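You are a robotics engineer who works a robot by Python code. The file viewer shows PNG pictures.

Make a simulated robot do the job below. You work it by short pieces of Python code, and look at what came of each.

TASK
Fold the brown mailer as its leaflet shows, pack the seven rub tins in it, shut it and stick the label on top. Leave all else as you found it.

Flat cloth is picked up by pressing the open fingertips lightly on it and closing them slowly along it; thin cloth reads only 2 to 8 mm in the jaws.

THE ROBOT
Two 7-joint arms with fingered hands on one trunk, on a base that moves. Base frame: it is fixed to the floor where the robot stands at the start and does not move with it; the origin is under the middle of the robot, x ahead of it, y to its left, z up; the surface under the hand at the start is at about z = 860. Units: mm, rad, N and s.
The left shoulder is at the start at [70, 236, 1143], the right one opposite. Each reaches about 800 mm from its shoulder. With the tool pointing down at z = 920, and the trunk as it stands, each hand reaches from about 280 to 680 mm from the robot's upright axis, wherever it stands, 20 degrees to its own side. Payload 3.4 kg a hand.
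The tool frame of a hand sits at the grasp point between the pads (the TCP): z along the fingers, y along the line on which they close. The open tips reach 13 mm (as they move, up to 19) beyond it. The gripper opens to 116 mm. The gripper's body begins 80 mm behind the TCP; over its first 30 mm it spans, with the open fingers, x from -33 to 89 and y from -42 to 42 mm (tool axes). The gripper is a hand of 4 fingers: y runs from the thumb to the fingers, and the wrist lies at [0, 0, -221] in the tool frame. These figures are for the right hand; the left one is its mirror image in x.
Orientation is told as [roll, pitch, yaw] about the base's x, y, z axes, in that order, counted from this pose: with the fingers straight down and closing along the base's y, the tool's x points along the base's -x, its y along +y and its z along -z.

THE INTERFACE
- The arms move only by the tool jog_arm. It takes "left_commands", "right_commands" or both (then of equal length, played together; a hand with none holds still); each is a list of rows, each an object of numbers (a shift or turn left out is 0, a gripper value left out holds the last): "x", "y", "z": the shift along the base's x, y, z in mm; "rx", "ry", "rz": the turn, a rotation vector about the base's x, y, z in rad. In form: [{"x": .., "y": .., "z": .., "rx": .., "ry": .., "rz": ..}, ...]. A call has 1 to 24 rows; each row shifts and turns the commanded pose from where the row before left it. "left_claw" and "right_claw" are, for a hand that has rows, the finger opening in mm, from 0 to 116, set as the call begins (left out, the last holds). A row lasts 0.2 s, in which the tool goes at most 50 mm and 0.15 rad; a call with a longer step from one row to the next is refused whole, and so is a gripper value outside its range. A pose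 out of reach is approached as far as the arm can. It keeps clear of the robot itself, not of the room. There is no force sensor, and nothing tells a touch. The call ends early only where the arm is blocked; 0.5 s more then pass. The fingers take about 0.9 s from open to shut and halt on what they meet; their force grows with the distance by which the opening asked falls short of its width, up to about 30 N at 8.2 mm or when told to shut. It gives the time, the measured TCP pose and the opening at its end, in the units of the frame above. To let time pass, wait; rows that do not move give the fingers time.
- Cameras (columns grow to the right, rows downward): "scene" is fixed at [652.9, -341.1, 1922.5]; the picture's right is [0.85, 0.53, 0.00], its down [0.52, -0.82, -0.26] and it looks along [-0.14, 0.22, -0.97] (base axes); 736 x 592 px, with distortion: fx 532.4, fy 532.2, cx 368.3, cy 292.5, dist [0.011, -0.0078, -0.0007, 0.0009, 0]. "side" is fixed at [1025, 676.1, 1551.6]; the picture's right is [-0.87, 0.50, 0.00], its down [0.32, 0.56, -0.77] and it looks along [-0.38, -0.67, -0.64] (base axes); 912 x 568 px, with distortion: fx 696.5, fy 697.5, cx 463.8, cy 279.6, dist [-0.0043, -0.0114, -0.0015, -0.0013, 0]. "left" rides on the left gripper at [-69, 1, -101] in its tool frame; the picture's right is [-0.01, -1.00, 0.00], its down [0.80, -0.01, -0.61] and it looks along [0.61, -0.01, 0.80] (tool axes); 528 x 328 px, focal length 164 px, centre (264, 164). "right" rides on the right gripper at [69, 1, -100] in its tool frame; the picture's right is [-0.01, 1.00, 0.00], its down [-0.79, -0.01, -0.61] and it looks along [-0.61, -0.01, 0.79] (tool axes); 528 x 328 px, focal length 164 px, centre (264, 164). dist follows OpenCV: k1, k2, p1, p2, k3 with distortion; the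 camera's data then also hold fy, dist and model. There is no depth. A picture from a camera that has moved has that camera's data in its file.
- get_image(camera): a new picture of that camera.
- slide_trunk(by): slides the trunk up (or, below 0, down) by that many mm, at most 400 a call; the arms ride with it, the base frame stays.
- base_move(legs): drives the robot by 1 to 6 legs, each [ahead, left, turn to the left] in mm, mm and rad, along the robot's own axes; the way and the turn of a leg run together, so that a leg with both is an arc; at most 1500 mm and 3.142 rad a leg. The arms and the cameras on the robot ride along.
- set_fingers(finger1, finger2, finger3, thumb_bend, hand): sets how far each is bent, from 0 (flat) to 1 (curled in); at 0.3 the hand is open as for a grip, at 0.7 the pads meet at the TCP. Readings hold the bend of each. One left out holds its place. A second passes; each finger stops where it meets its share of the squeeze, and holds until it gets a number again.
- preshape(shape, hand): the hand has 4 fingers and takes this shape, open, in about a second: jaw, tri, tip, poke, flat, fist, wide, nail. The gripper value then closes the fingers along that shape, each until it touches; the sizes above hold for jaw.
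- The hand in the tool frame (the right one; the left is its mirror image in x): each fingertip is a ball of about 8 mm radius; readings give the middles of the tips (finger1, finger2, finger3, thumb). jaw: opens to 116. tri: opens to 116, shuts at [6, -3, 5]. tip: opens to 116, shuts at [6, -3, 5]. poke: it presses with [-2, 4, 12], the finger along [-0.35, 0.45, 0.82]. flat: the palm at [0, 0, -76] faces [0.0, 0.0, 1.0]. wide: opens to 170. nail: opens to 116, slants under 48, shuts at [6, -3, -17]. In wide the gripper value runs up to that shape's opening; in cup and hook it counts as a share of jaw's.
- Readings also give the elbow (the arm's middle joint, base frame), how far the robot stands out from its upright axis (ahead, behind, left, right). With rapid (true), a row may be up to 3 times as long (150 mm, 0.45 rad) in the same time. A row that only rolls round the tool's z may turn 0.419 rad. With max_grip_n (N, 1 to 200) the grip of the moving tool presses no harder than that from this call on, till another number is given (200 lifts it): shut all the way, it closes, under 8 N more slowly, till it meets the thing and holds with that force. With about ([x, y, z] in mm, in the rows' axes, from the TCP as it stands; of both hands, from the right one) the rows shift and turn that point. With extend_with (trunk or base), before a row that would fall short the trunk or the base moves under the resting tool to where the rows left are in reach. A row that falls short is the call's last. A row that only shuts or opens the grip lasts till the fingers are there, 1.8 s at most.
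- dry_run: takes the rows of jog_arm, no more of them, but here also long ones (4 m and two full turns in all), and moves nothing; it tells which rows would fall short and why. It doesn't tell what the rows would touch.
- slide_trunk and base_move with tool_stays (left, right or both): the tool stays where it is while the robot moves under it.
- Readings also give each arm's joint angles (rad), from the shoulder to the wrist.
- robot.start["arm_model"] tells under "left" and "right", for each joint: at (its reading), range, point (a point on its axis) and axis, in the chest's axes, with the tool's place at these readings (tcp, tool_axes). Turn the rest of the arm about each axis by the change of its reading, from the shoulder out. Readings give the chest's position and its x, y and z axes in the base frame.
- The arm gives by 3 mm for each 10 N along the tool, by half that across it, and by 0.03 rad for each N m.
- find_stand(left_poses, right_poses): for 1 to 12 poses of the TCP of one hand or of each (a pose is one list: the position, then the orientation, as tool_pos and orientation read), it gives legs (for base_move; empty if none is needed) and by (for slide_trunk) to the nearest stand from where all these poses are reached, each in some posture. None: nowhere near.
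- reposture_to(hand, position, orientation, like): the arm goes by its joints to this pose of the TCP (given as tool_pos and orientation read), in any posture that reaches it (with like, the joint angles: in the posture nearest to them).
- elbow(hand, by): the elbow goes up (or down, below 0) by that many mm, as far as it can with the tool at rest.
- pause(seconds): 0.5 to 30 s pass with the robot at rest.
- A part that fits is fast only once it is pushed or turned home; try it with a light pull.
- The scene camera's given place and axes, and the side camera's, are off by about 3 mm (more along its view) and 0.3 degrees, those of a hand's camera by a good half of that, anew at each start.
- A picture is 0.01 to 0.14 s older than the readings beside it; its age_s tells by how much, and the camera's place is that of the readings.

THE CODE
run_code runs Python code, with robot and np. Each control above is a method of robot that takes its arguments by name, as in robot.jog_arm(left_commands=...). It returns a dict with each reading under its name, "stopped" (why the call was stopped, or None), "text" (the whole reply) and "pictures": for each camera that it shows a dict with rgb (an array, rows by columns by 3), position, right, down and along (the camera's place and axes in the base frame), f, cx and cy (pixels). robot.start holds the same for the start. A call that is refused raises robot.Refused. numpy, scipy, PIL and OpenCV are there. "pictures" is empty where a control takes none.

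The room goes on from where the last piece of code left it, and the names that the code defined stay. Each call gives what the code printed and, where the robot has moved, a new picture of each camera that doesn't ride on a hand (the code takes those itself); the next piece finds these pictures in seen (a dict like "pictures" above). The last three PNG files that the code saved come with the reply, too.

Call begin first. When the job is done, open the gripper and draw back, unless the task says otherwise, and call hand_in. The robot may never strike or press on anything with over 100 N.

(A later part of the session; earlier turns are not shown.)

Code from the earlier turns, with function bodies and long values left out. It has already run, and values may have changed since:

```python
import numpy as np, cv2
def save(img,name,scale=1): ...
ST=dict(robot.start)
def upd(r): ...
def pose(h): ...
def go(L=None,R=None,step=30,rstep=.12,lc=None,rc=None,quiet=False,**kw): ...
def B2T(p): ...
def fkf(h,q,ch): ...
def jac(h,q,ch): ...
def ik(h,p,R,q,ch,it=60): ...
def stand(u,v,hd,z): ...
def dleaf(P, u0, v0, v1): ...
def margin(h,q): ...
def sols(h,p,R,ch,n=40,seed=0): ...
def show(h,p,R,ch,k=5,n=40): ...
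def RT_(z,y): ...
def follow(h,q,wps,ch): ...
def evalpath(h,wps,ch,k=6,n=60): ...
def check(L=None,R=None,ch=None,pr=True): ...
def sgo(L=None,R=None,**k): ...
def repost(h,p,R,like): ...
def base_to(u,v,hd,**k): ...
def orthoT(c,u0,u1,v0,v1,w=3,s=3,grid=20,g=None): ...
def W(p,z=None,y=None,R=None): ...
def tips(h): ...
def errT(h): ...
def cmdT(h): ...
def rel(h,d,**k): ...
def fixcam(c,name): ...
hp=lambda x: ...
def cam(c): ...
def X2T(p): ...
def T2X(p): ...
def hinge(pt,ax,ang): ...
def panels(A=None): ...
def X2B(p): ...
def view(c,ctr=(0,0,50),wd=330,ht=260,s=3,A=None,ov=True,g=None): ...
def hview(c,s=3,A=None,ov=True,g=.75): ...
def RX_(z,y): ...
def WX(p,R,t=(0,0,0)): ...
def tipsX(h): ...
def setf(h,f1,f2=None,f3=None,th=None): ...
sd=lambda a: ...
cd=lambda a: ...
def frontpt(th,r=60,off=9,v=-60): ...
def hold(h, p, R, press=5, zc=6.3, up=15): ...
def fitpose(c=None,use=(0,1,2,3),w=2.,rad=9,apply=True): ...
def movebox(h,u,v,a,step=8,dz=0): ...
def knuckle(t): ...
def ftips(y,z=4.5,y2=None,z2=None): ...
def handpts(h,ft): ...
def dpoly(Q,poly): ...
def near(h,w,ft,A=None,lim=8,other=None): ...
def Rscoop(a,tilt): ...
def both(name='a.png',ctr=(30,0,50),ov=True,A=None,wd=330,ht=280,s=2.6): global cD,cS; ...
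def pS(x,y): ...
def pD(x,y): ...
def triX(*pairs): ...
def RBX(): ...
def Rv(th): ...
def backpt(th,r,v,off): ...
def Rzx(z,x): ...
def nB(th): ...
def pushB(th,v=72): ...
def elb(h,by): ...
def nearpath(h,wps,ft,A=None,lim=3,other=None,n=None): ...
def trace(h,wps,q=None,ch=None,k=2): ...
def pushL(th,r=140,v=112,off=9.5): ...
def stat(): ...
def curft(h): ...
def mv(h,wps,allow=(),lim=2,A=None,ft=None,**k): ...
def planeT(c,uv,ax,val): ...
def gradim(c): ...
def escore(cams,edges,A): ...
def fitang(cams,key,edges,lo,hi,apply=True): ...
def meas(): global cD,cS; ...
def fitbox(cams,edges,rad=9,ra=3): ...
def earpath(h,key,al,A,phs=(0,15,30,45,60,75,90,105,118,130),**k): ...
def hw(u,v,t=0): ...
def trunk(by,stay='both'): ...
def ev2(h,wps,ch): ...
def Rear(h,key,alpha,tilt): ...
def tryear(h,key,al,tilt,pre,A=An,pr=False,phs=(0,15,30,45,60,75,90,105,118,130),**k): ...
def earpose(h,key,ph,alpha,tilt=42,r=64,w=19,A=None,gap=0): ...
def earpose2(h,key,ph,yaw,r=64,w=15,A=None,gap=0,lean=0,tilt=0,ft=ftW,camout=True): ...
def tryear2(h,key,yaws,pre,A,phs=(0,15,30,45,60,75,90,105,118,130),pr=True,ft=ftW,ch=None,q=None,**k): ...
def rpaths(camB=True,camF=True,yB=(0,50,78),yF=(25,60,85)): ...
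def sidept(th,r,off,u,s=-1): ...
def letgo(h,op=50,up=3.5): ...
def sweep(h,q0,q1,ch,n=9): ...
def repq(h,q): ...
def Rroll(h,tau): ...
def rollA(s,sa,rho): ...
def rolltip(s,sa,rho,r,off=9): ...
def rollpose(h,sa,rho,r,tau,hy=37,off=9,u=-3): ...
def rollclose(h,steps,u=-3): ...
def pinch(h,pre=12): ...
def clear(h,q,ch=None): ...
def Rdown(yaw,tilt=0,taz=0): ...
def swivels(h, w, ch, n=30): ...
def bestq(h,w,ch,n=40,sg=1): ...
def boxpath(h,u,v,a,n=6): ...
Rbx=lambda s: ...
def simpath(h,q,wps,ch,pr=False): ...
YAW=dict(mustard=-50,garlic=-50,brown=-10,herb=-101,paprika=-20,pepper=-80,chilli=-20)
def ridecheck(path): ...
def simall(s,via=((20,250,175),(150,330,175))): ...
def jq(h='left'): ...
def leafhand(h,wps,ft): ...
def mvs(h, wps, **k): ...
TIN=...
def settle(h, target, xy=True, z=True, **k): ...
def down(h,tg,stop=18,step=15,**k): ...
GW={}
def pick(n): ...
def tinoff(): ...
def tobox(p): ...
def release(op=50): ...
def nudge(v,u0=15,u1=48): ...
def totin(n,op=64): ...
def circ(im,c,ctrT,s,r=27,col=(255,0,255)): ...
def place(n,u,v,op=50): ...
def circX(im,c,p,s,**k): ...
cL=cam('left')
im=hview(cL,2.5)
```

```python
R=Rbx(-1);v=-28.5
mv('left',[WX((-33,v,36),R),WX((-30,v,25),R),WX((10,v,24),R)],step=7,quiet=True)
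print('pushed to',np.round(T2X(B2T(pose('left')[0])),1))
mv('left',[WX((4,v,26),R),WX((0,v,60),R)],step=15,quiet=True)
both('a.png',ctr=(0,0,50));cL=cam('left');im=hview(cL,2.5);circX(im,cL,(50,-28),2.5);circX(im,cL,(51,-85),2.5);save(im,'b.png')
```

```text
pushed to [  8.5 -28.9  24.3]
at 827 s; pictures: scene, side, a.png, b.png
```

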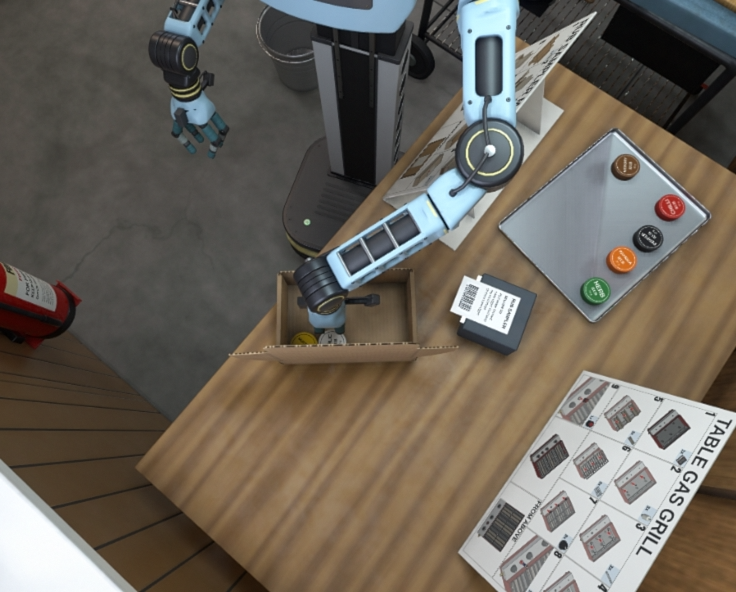

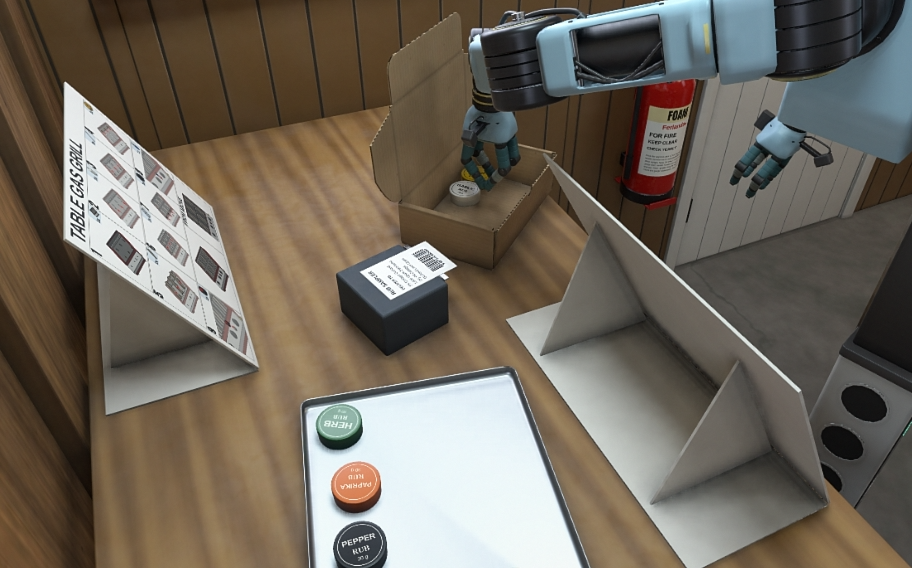

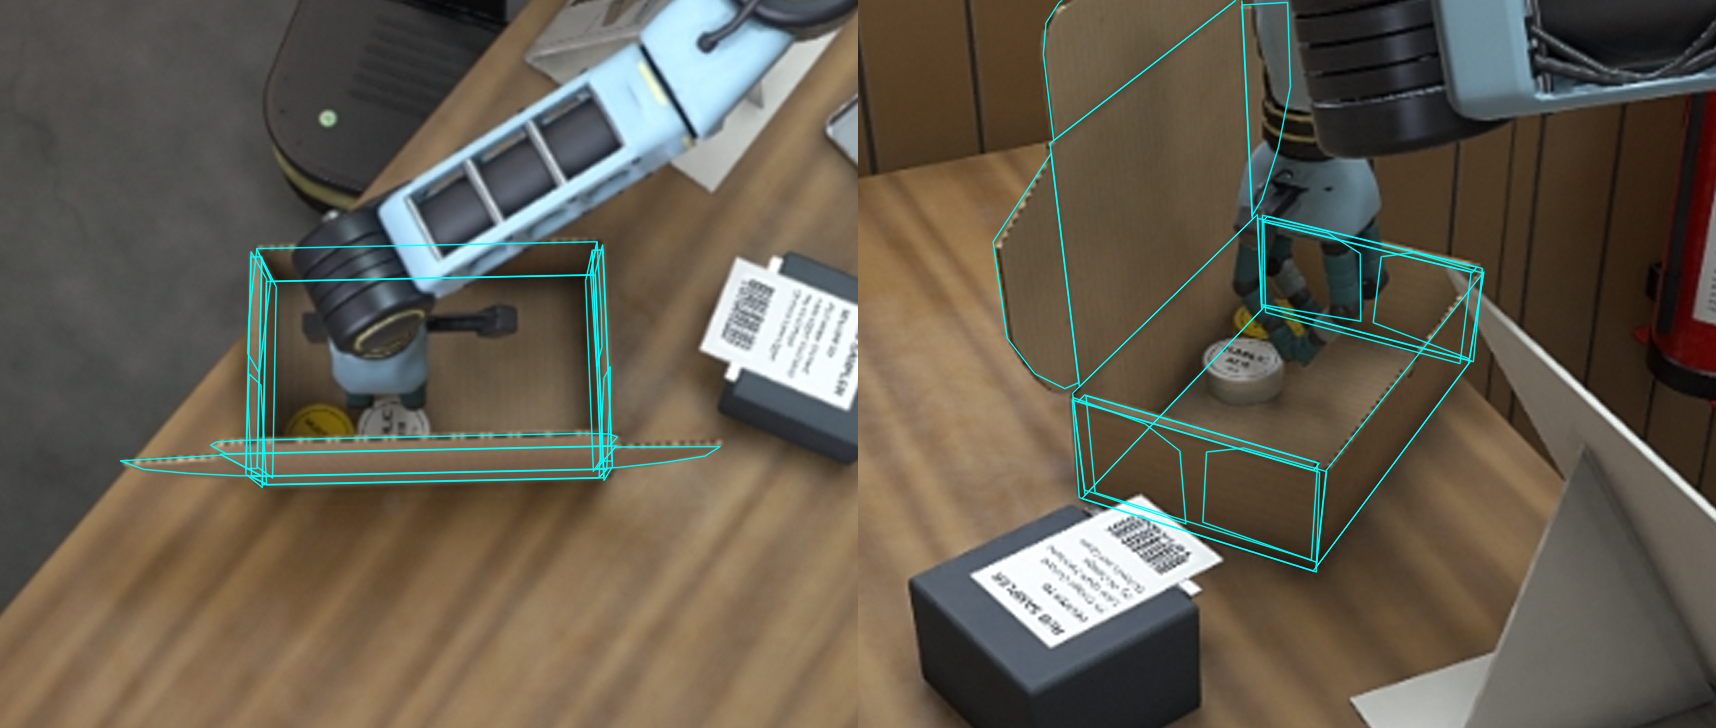

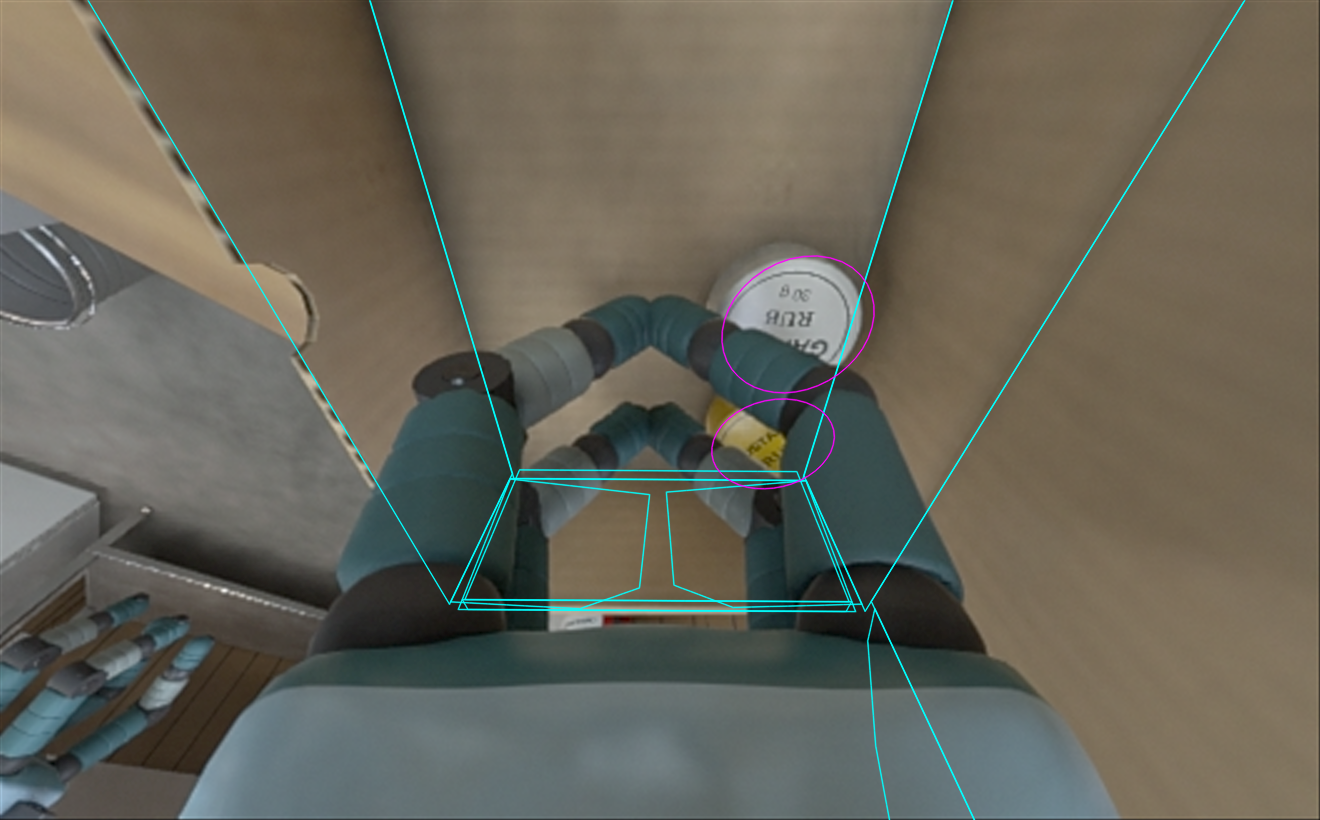

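```python
R=Rbx(-1);v=-28.5
mv('left',[WX((2,v,30),R)],step=15,quiet=True)
mv('left',[WX((4,v,24),R),WX((13.5,v,24),R)],step=5,quiet=True)
print('pushed to',np.round(T2X(B2T(pose('left')[0])),1))
mv('left',[WX((6,v,26),R),WX((0,v,60),R)],step=15,quiet=True)
totin('brown')
```

```text
pushed to [ 12.9 -27.4  25.4]
left p [820.8 422.9 921.7] o [-0.002, -0.001, 1.286] err [ 1.  -0.8  1.7] [ 0.    -0.002 -0.006] open 63.4 q [ 1.38  2.33 -2.19  1.56 -1.38  0.82  0.16] elb [ 604.  494. 1345.]
at 841 s; pictures: scene, side, b.png
```

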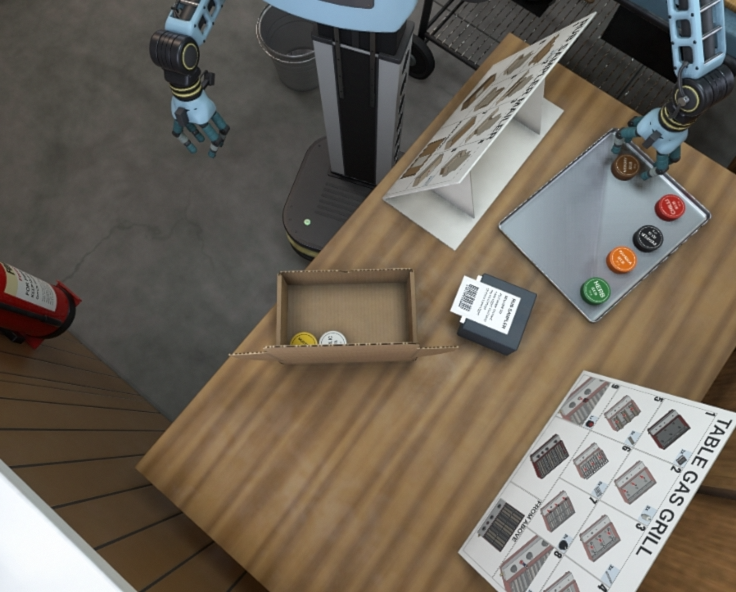

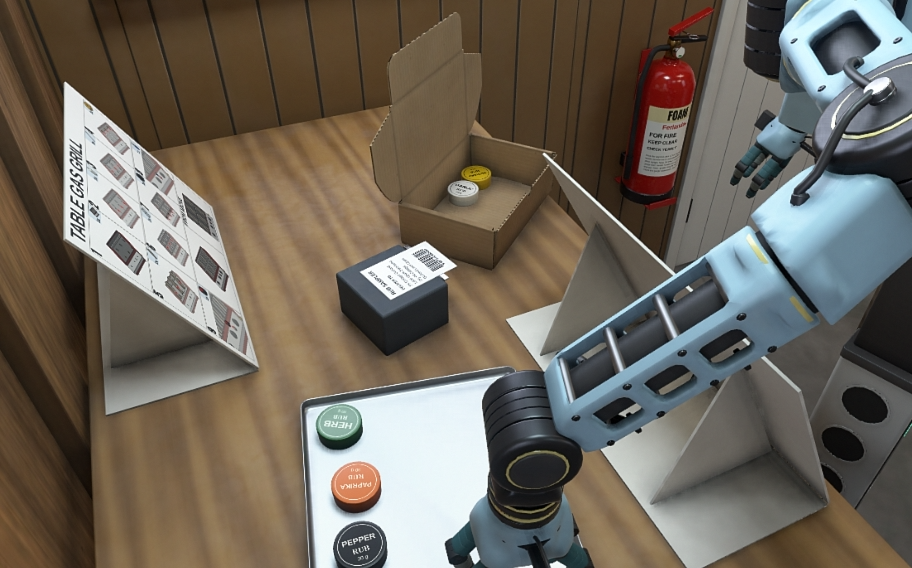

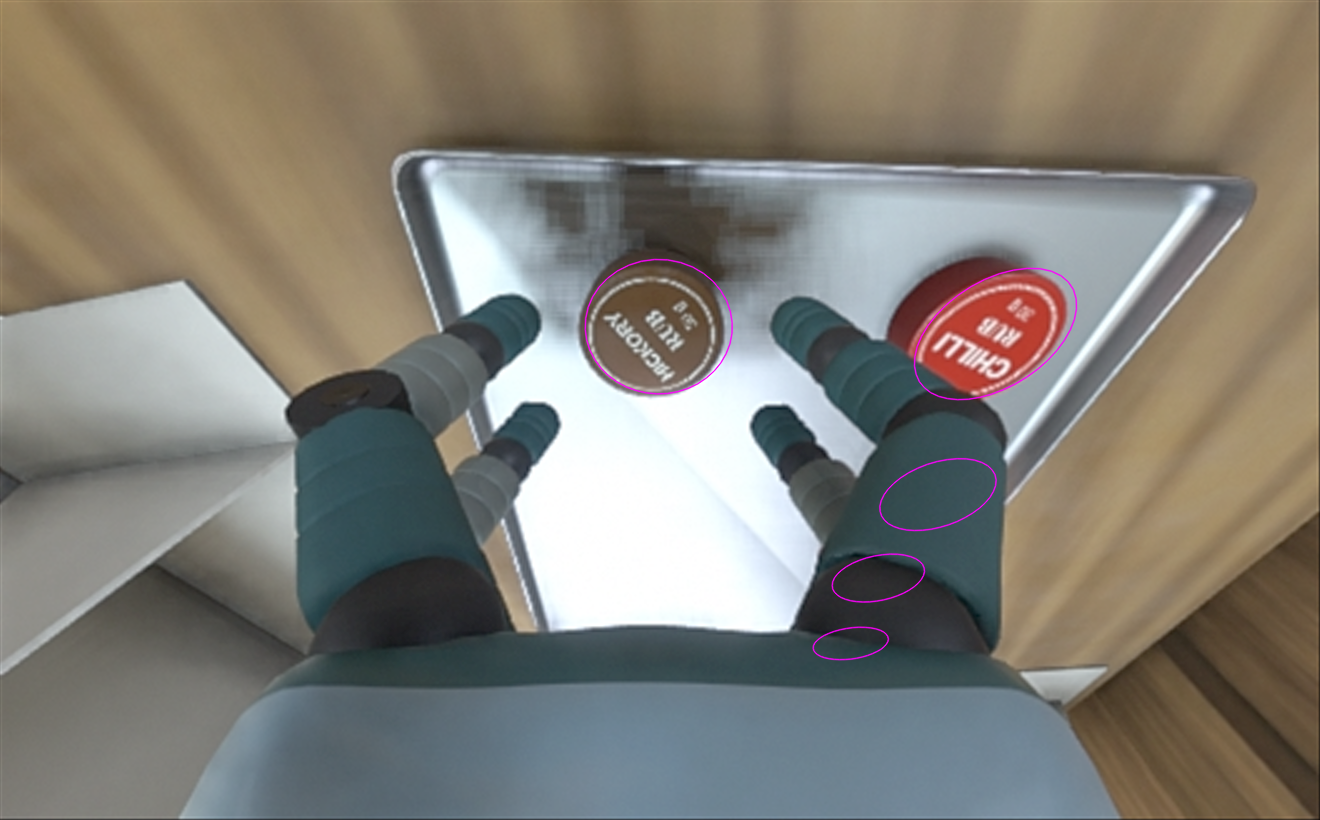

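```python
TIN['brown']=(232.5,731.5)
pick('brown')
assert 35<ST['left_opening']<43
tobox((12,28))
assert 35<ST['left_opening']<43
def nudge(v,u0=12,uT=13.5):
    R=Rbx(-1)
    go(L=[WX((u0-10,v,53),R)],lc=2,step=10,quiet=True);upd(robot.pause(seconds=.5))
    mv('left',[WX((u0-40,v,50),R)],step=15,quiet=True)
    mv('left',[WX((u0-40,v,32),R),WX((u0-38,v,24.5),R),WX((uT,v,24),R)],step=7,quiet=True)
    print('pushed to',np.round(T2X(B2T(pose('left')[0])),1))
    mv('left',[WX((6,v,26),R),WX((0,v,60),R)],step=15,quiet=True)
place('brown',12,29)
nudge(28,12)
both('a.png',ctr=(0,0,50));cL=cam('left');im=hview(cL,2.5);circX(im,cL,(50,-28),2.5);circX(im,cL,(50,28),2.5);save(im,'b.png')
```

```text
at tin, err [ 0.2  1.7 -0.7]
opening 40.3 [[26.7, 4.0], [27.3, 3.8], [-26.8, 3.5], [-25.4, 3.3]] w 18.8
lifted, opening 40.1
over box, opening 39.7 off [0.8 0.4 0. ] 32.4
place err [ 0.8  0.2 -0.9]
open 49.8 [[-19.5, 49.2, 47.5], [-19.0, 10.8, 48.4], [46.2, 11.4, 46.8], [46.9, 48.1, 47.4]]
pushed to [14.7 28.5 25.5]
at 869 s; pictures: scene, side, a.png, b.png
```

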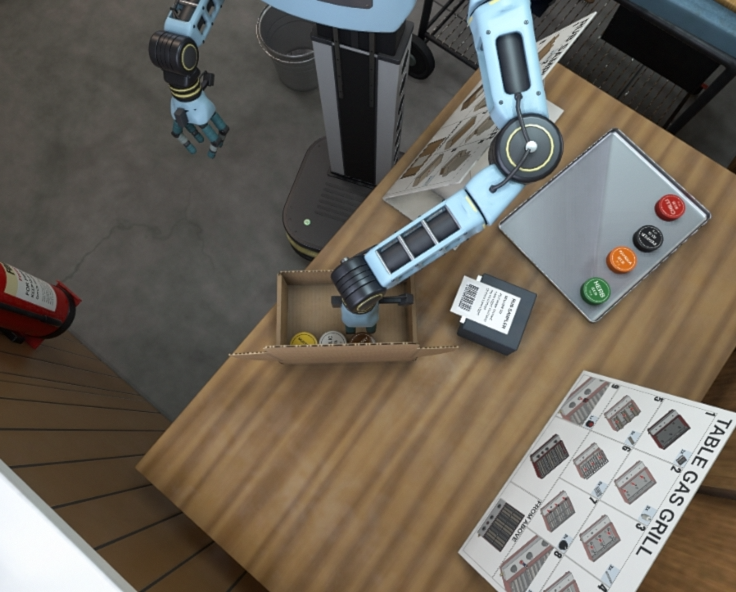

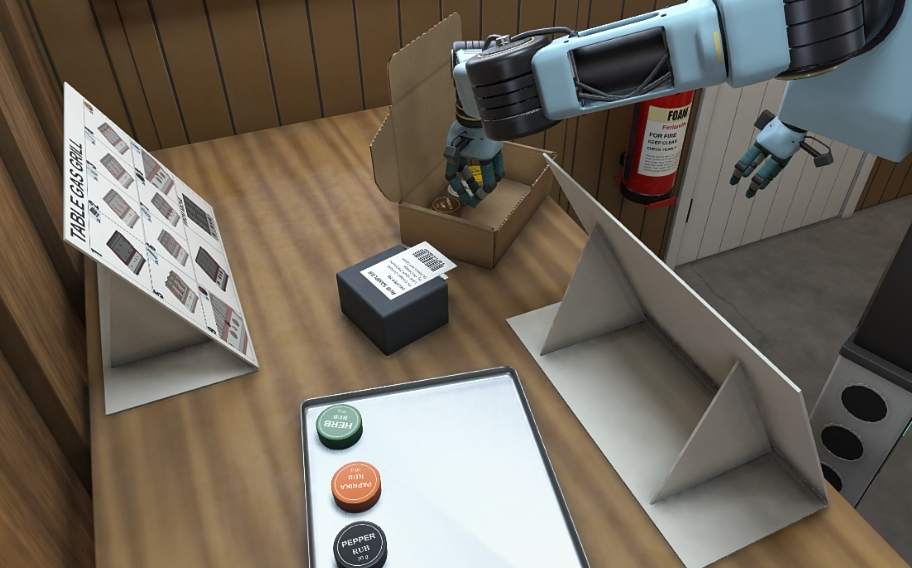

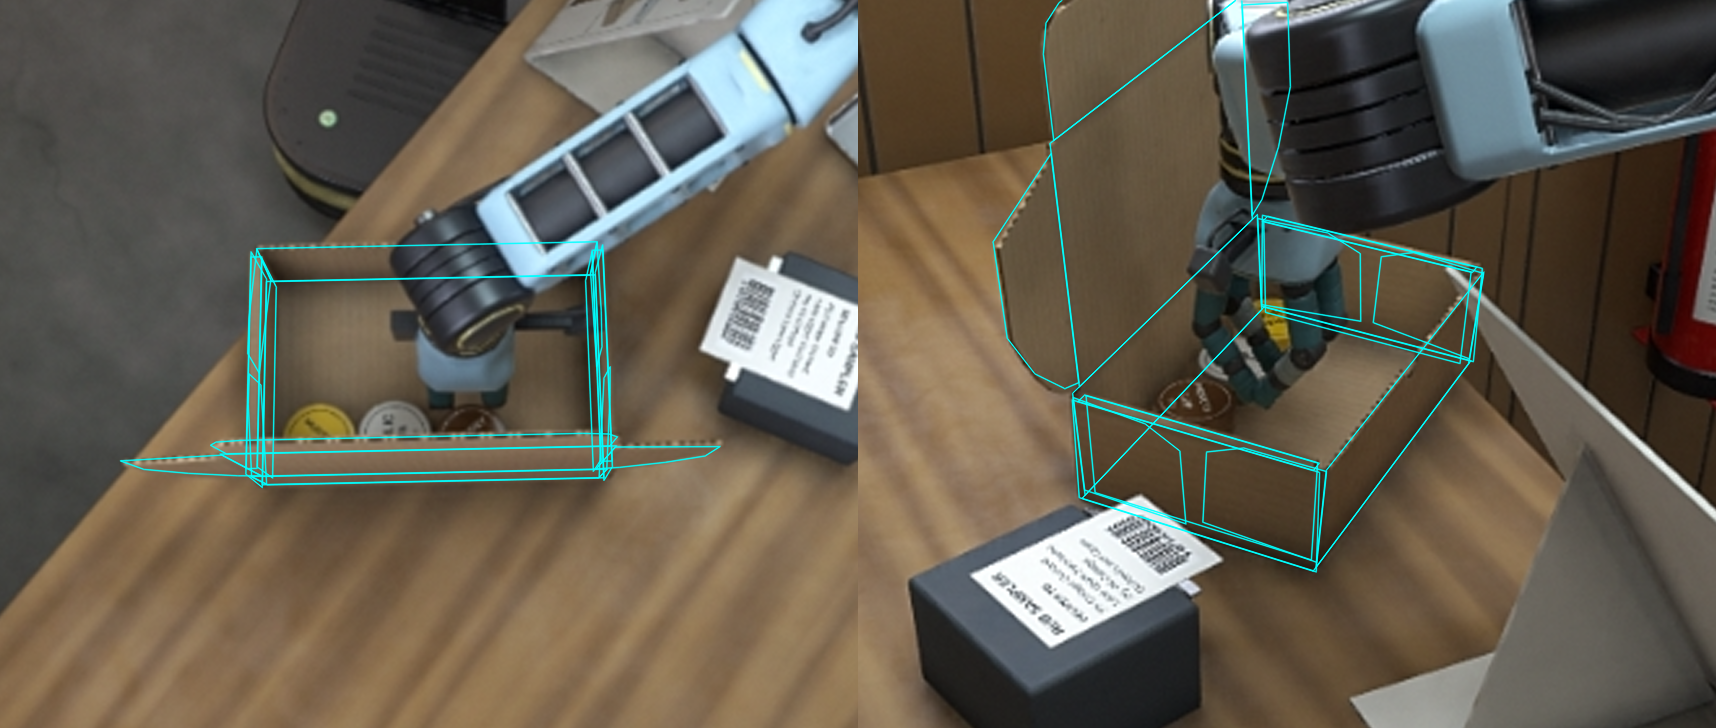

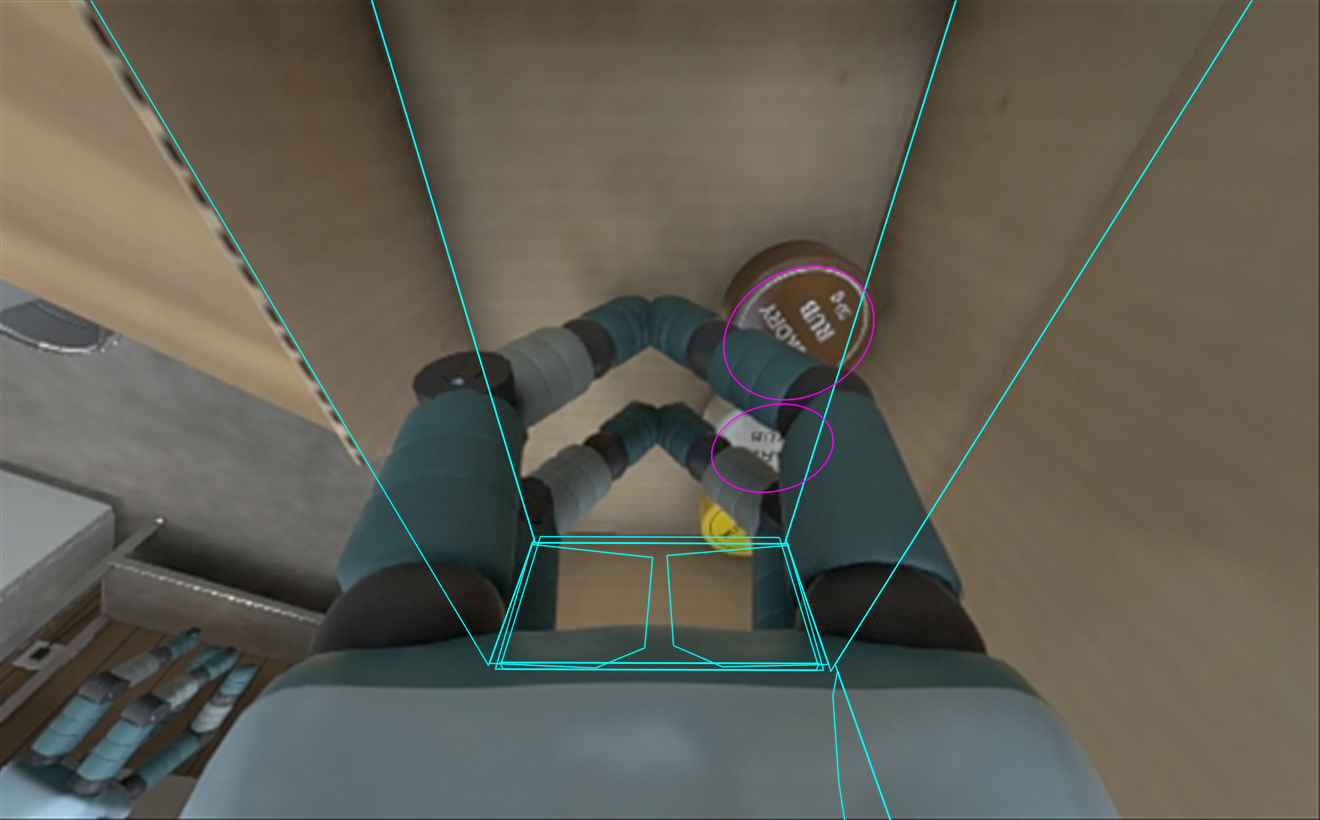

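```python
totin('herb',op=56)
print(np.round(np.array(ST['left_fingertips']),1))
c=cam('left');im=hview(c,2.5,ov=False)
for k in TIN:
    if k not in GW: circ(im,c,(*TIN[k],25),2.5)
tg=W((*TIN['herb'],19.5),R=Rdown(YAW['herb']+180))
for t in ST['left_fingertips']:
    circ(im,c,B2T(tg[0]+tg[1]@np.array(t)),2.5,r=8,col=(255,255,0))
save(im,'b.png')
```

```text
left p [889.9 138.9 919.4] o [0.001, 0.001, -0.302] err [ 2.5 -0.2 -0.6] [ 0.001  0.001 -0.005] open 56.0 q [ 0.96  1.56 -1.62  1.21 -1.31  0.96 -0.98] elb [ 705.  318. 1311.]
[[-19.1  36.    4.3]
 [ 19.3  36.    4.6]
 [ 19.2 -36.1   5.1]
 [-19.8 -36.1   5.2]]
at 878 s; pictures: scene, side, b.png
```

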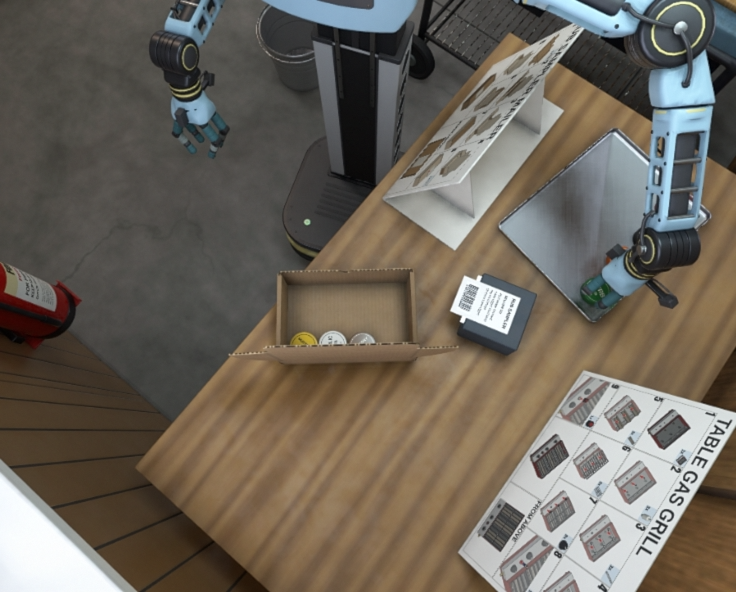

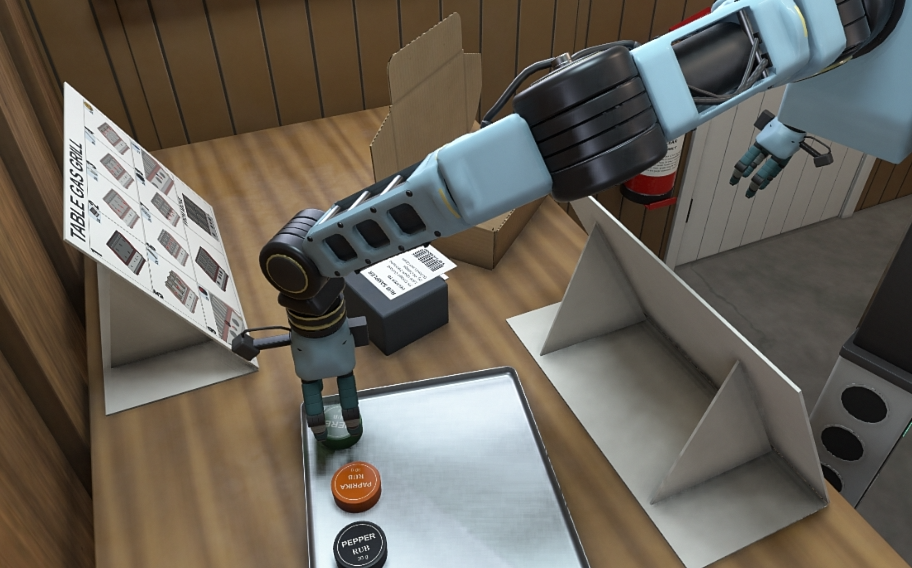

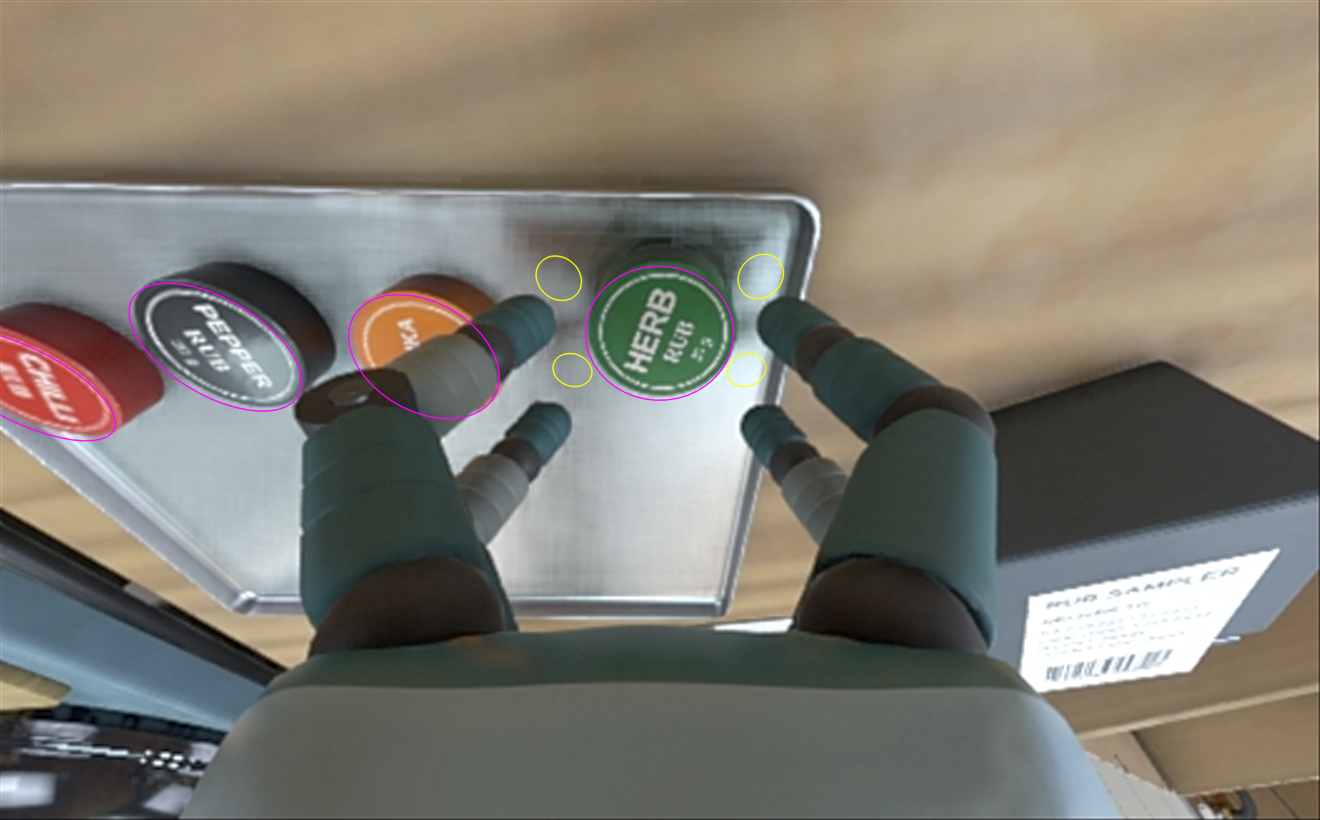

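```python
pick('herb')
assert 35<ST['left_opening']<43
tobox((12,86))
assert 35<ST['left_opening']<43
print(near('left',WX((12,86,19),Rbx(-1)),ftips(33),lim=12))
cL=cam('left');im=hview(cL,2.5);circX(im,cL,(50,31),2.5);save(im,'b.png')
```

```text
at tin, err [-0.3 -1.   1. ]
opening 38.8 [[26.6, 4.0], [26.5, 4.9], [-26.8, 3.6], [-26.7, 3.8]] w 20.5
lifted, opening 38.8
over box, opening 39.1 off [ 0.3 -0.2  0. ] 32.3
['floor-tip0 4', 'B-prox3 10', 'eFL-prox1 12', 'rL-prox1 8', 'iL-prox1 7', 'iL-dist2 8', 'iL-tip2 9', 'table-tip0 7']
at 889 s; pictures: scene, side, b.png
```

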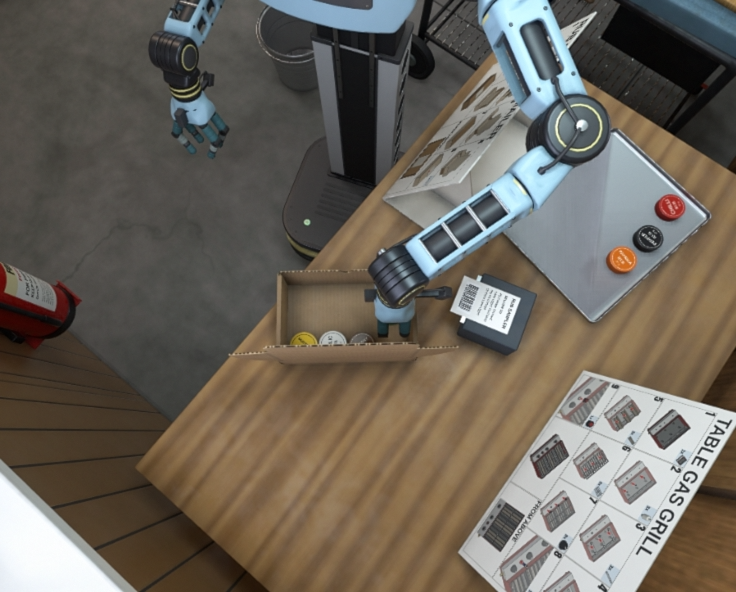

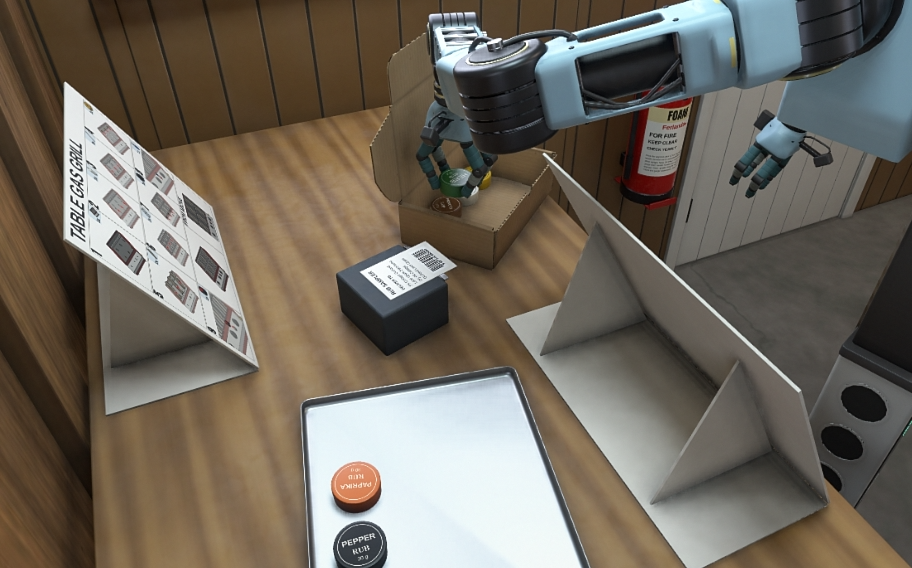

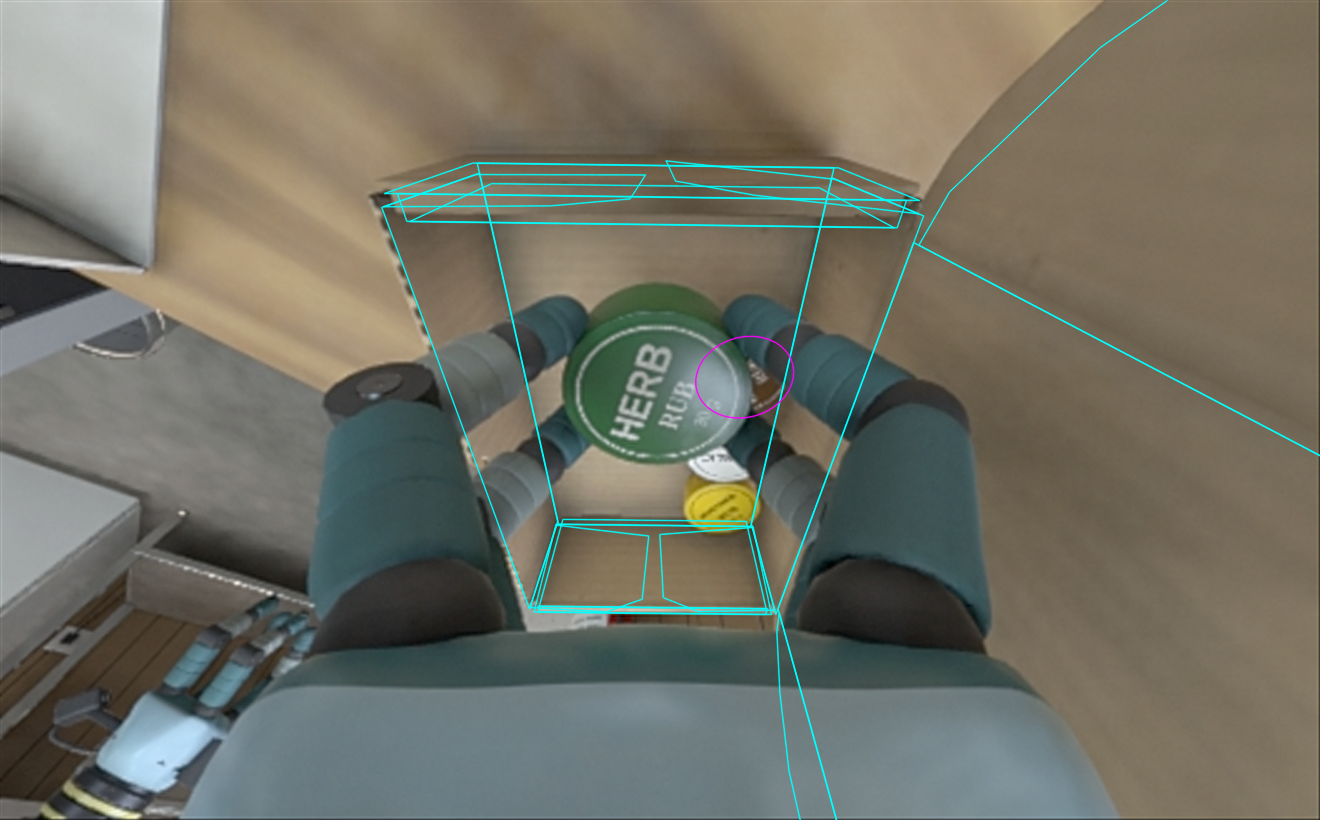

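```python
place('herb',11,88)
nudge(86.5,11)
both('a.png',ctr=(0,0,50));cL=cam('left');im=hview(cL,2.5);circX(im,cL,(50,86),2.5);circX(im,cL,(50,31),2.5);save(im,'b.png')
```

```text
place err [-1.  -0.7  0.3]
open 49.6 [[-21.1, 107.1, 50.6], [-20.2, 69.4, 50.8], [44.3, 69.7, 51.4], [44.2, 106.7, 52.0]]
pushed to [13.  87.2 25.2]
at 905 s; pictures: scene, side, a.png, b.png
```

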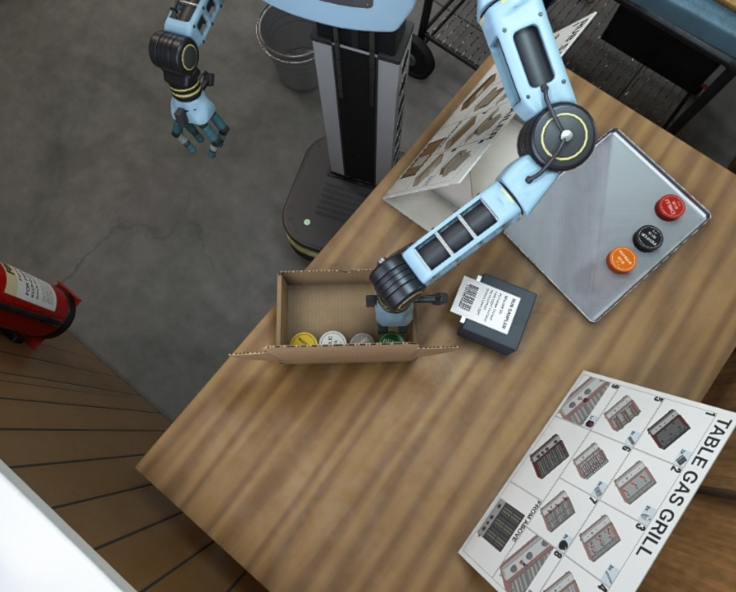

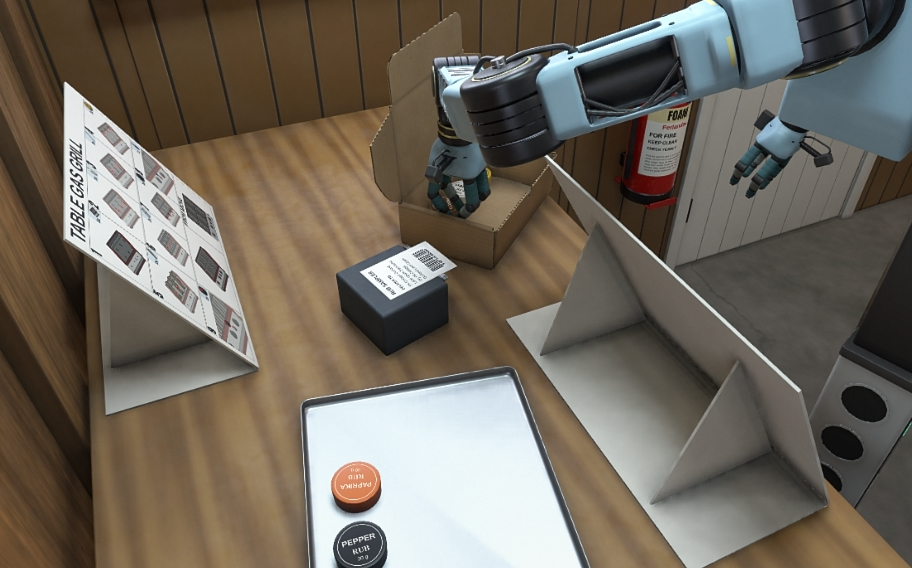

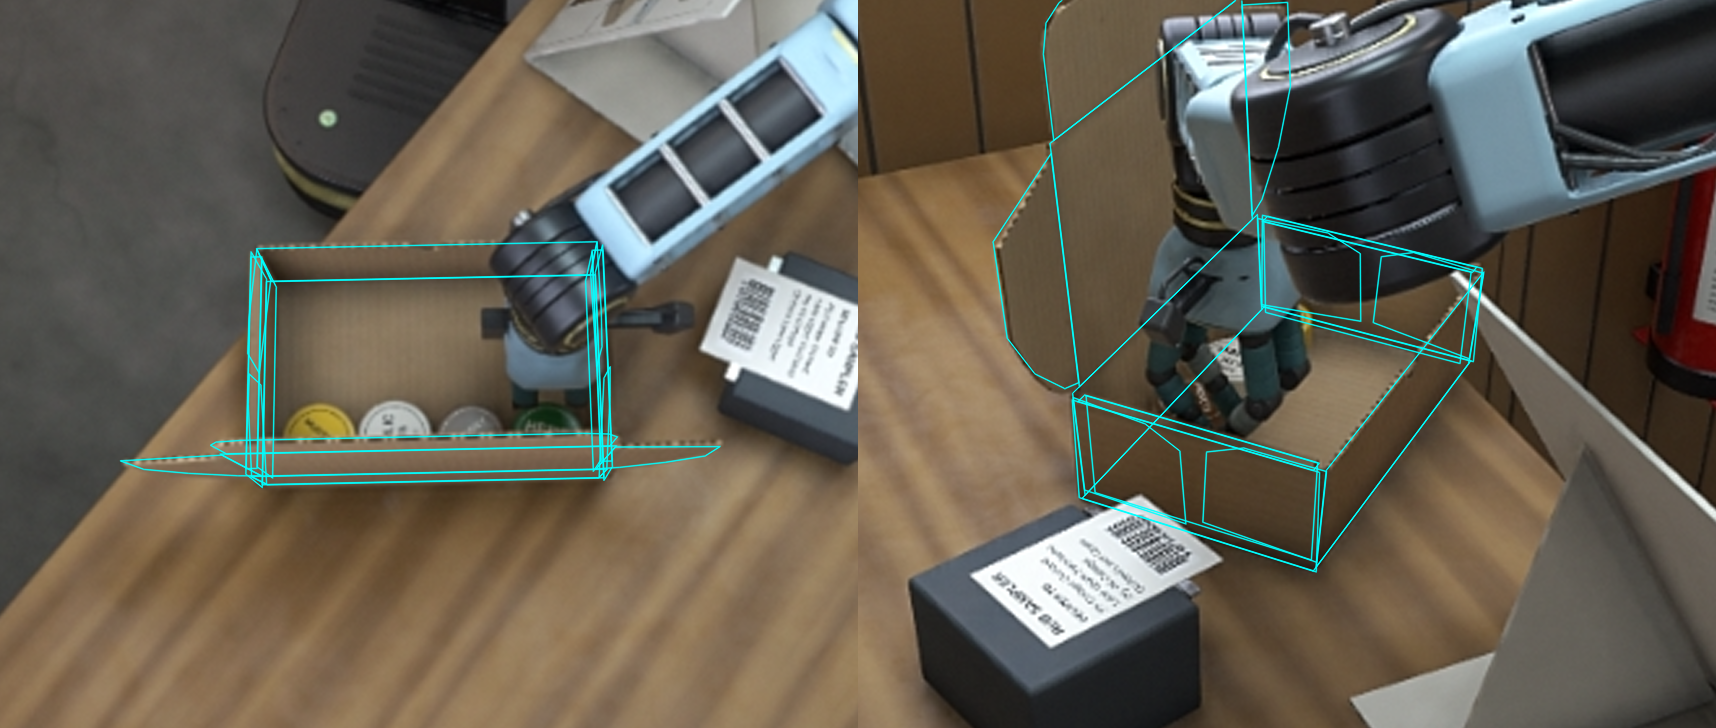

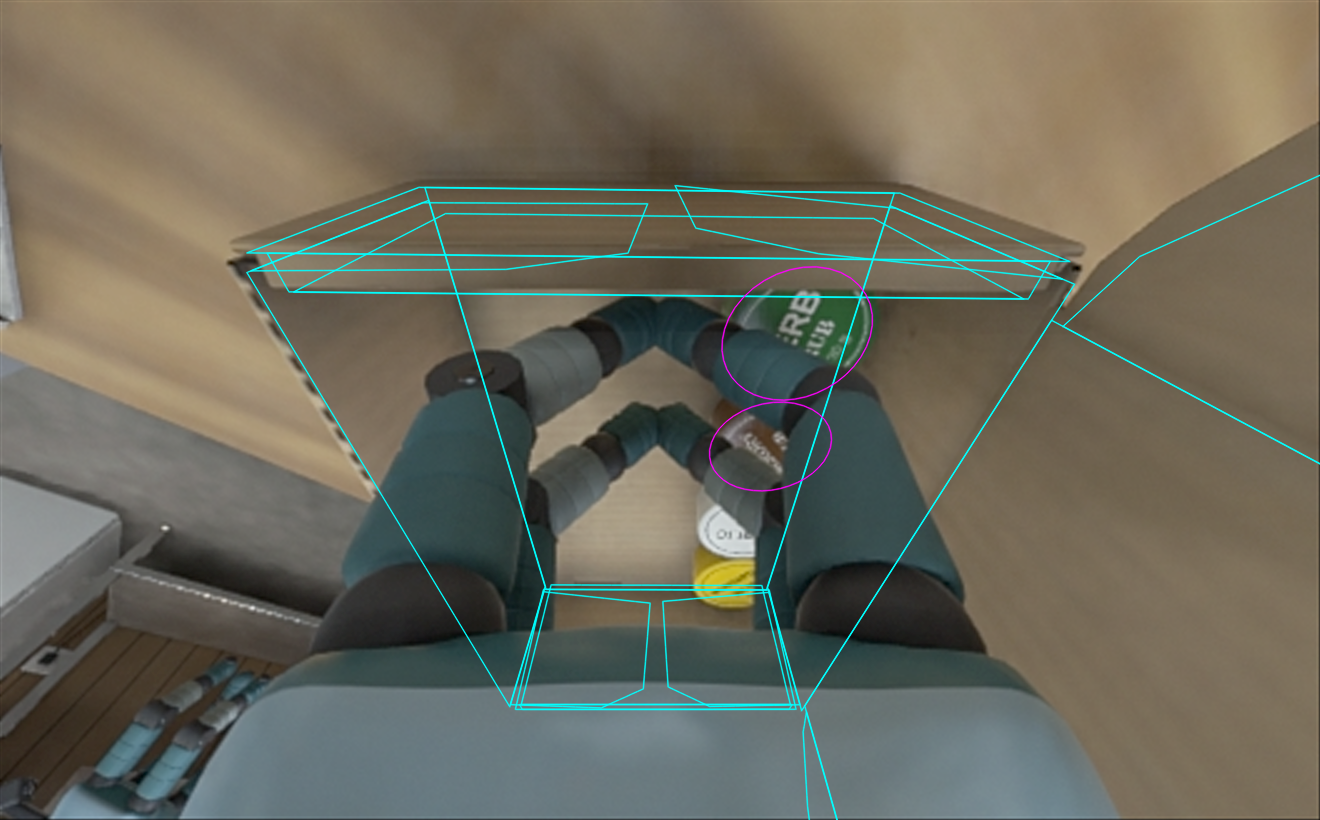

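```python
def tinview(n):
    c=cam('left');im=hview(c,2.5,ov=False)
    for k in TIN:
        if k not in GW: circ(im,c,(*TIN[k],25),2.5)
    tg=W((*TIN[n],19.5),R=Rdown(YAW[n]+180))
    for t in ST['left_fingertips']: circ(im,c,B2T(tg[0]+tg[1]@np.array(t)),2.5,r=8,col=(255,255,0))
    save(im,'b.png')
totin('paprika',op=60);tinview('paprika')
for u in(-18,-21): print(u,near('left',WX((u,-58,19),Rbx(-1)),ftips(31.5),lim=12))
```

```text
left p [904.  227.5 919.8] o [-0.001, -0.001, 1.115] err [ 0.3  0.6 -0.2] [ 0.    -0.001 -0.002] open 60.1 q [ 0.97  1.7  -1.78  1.21 -1.13  0.86  0.21] elb [ 698.  352. 1331.]
-18 ['floor-tip0 4', 'F-prox0 5', 'F-dist1 9', 'table-tip0 7']
-21 ['floor-tip0 4', 'F-prox0 2', 'F-dist1 6', 'table-tip0 7']
at 913 s; pictures: scene, side, b.png
```

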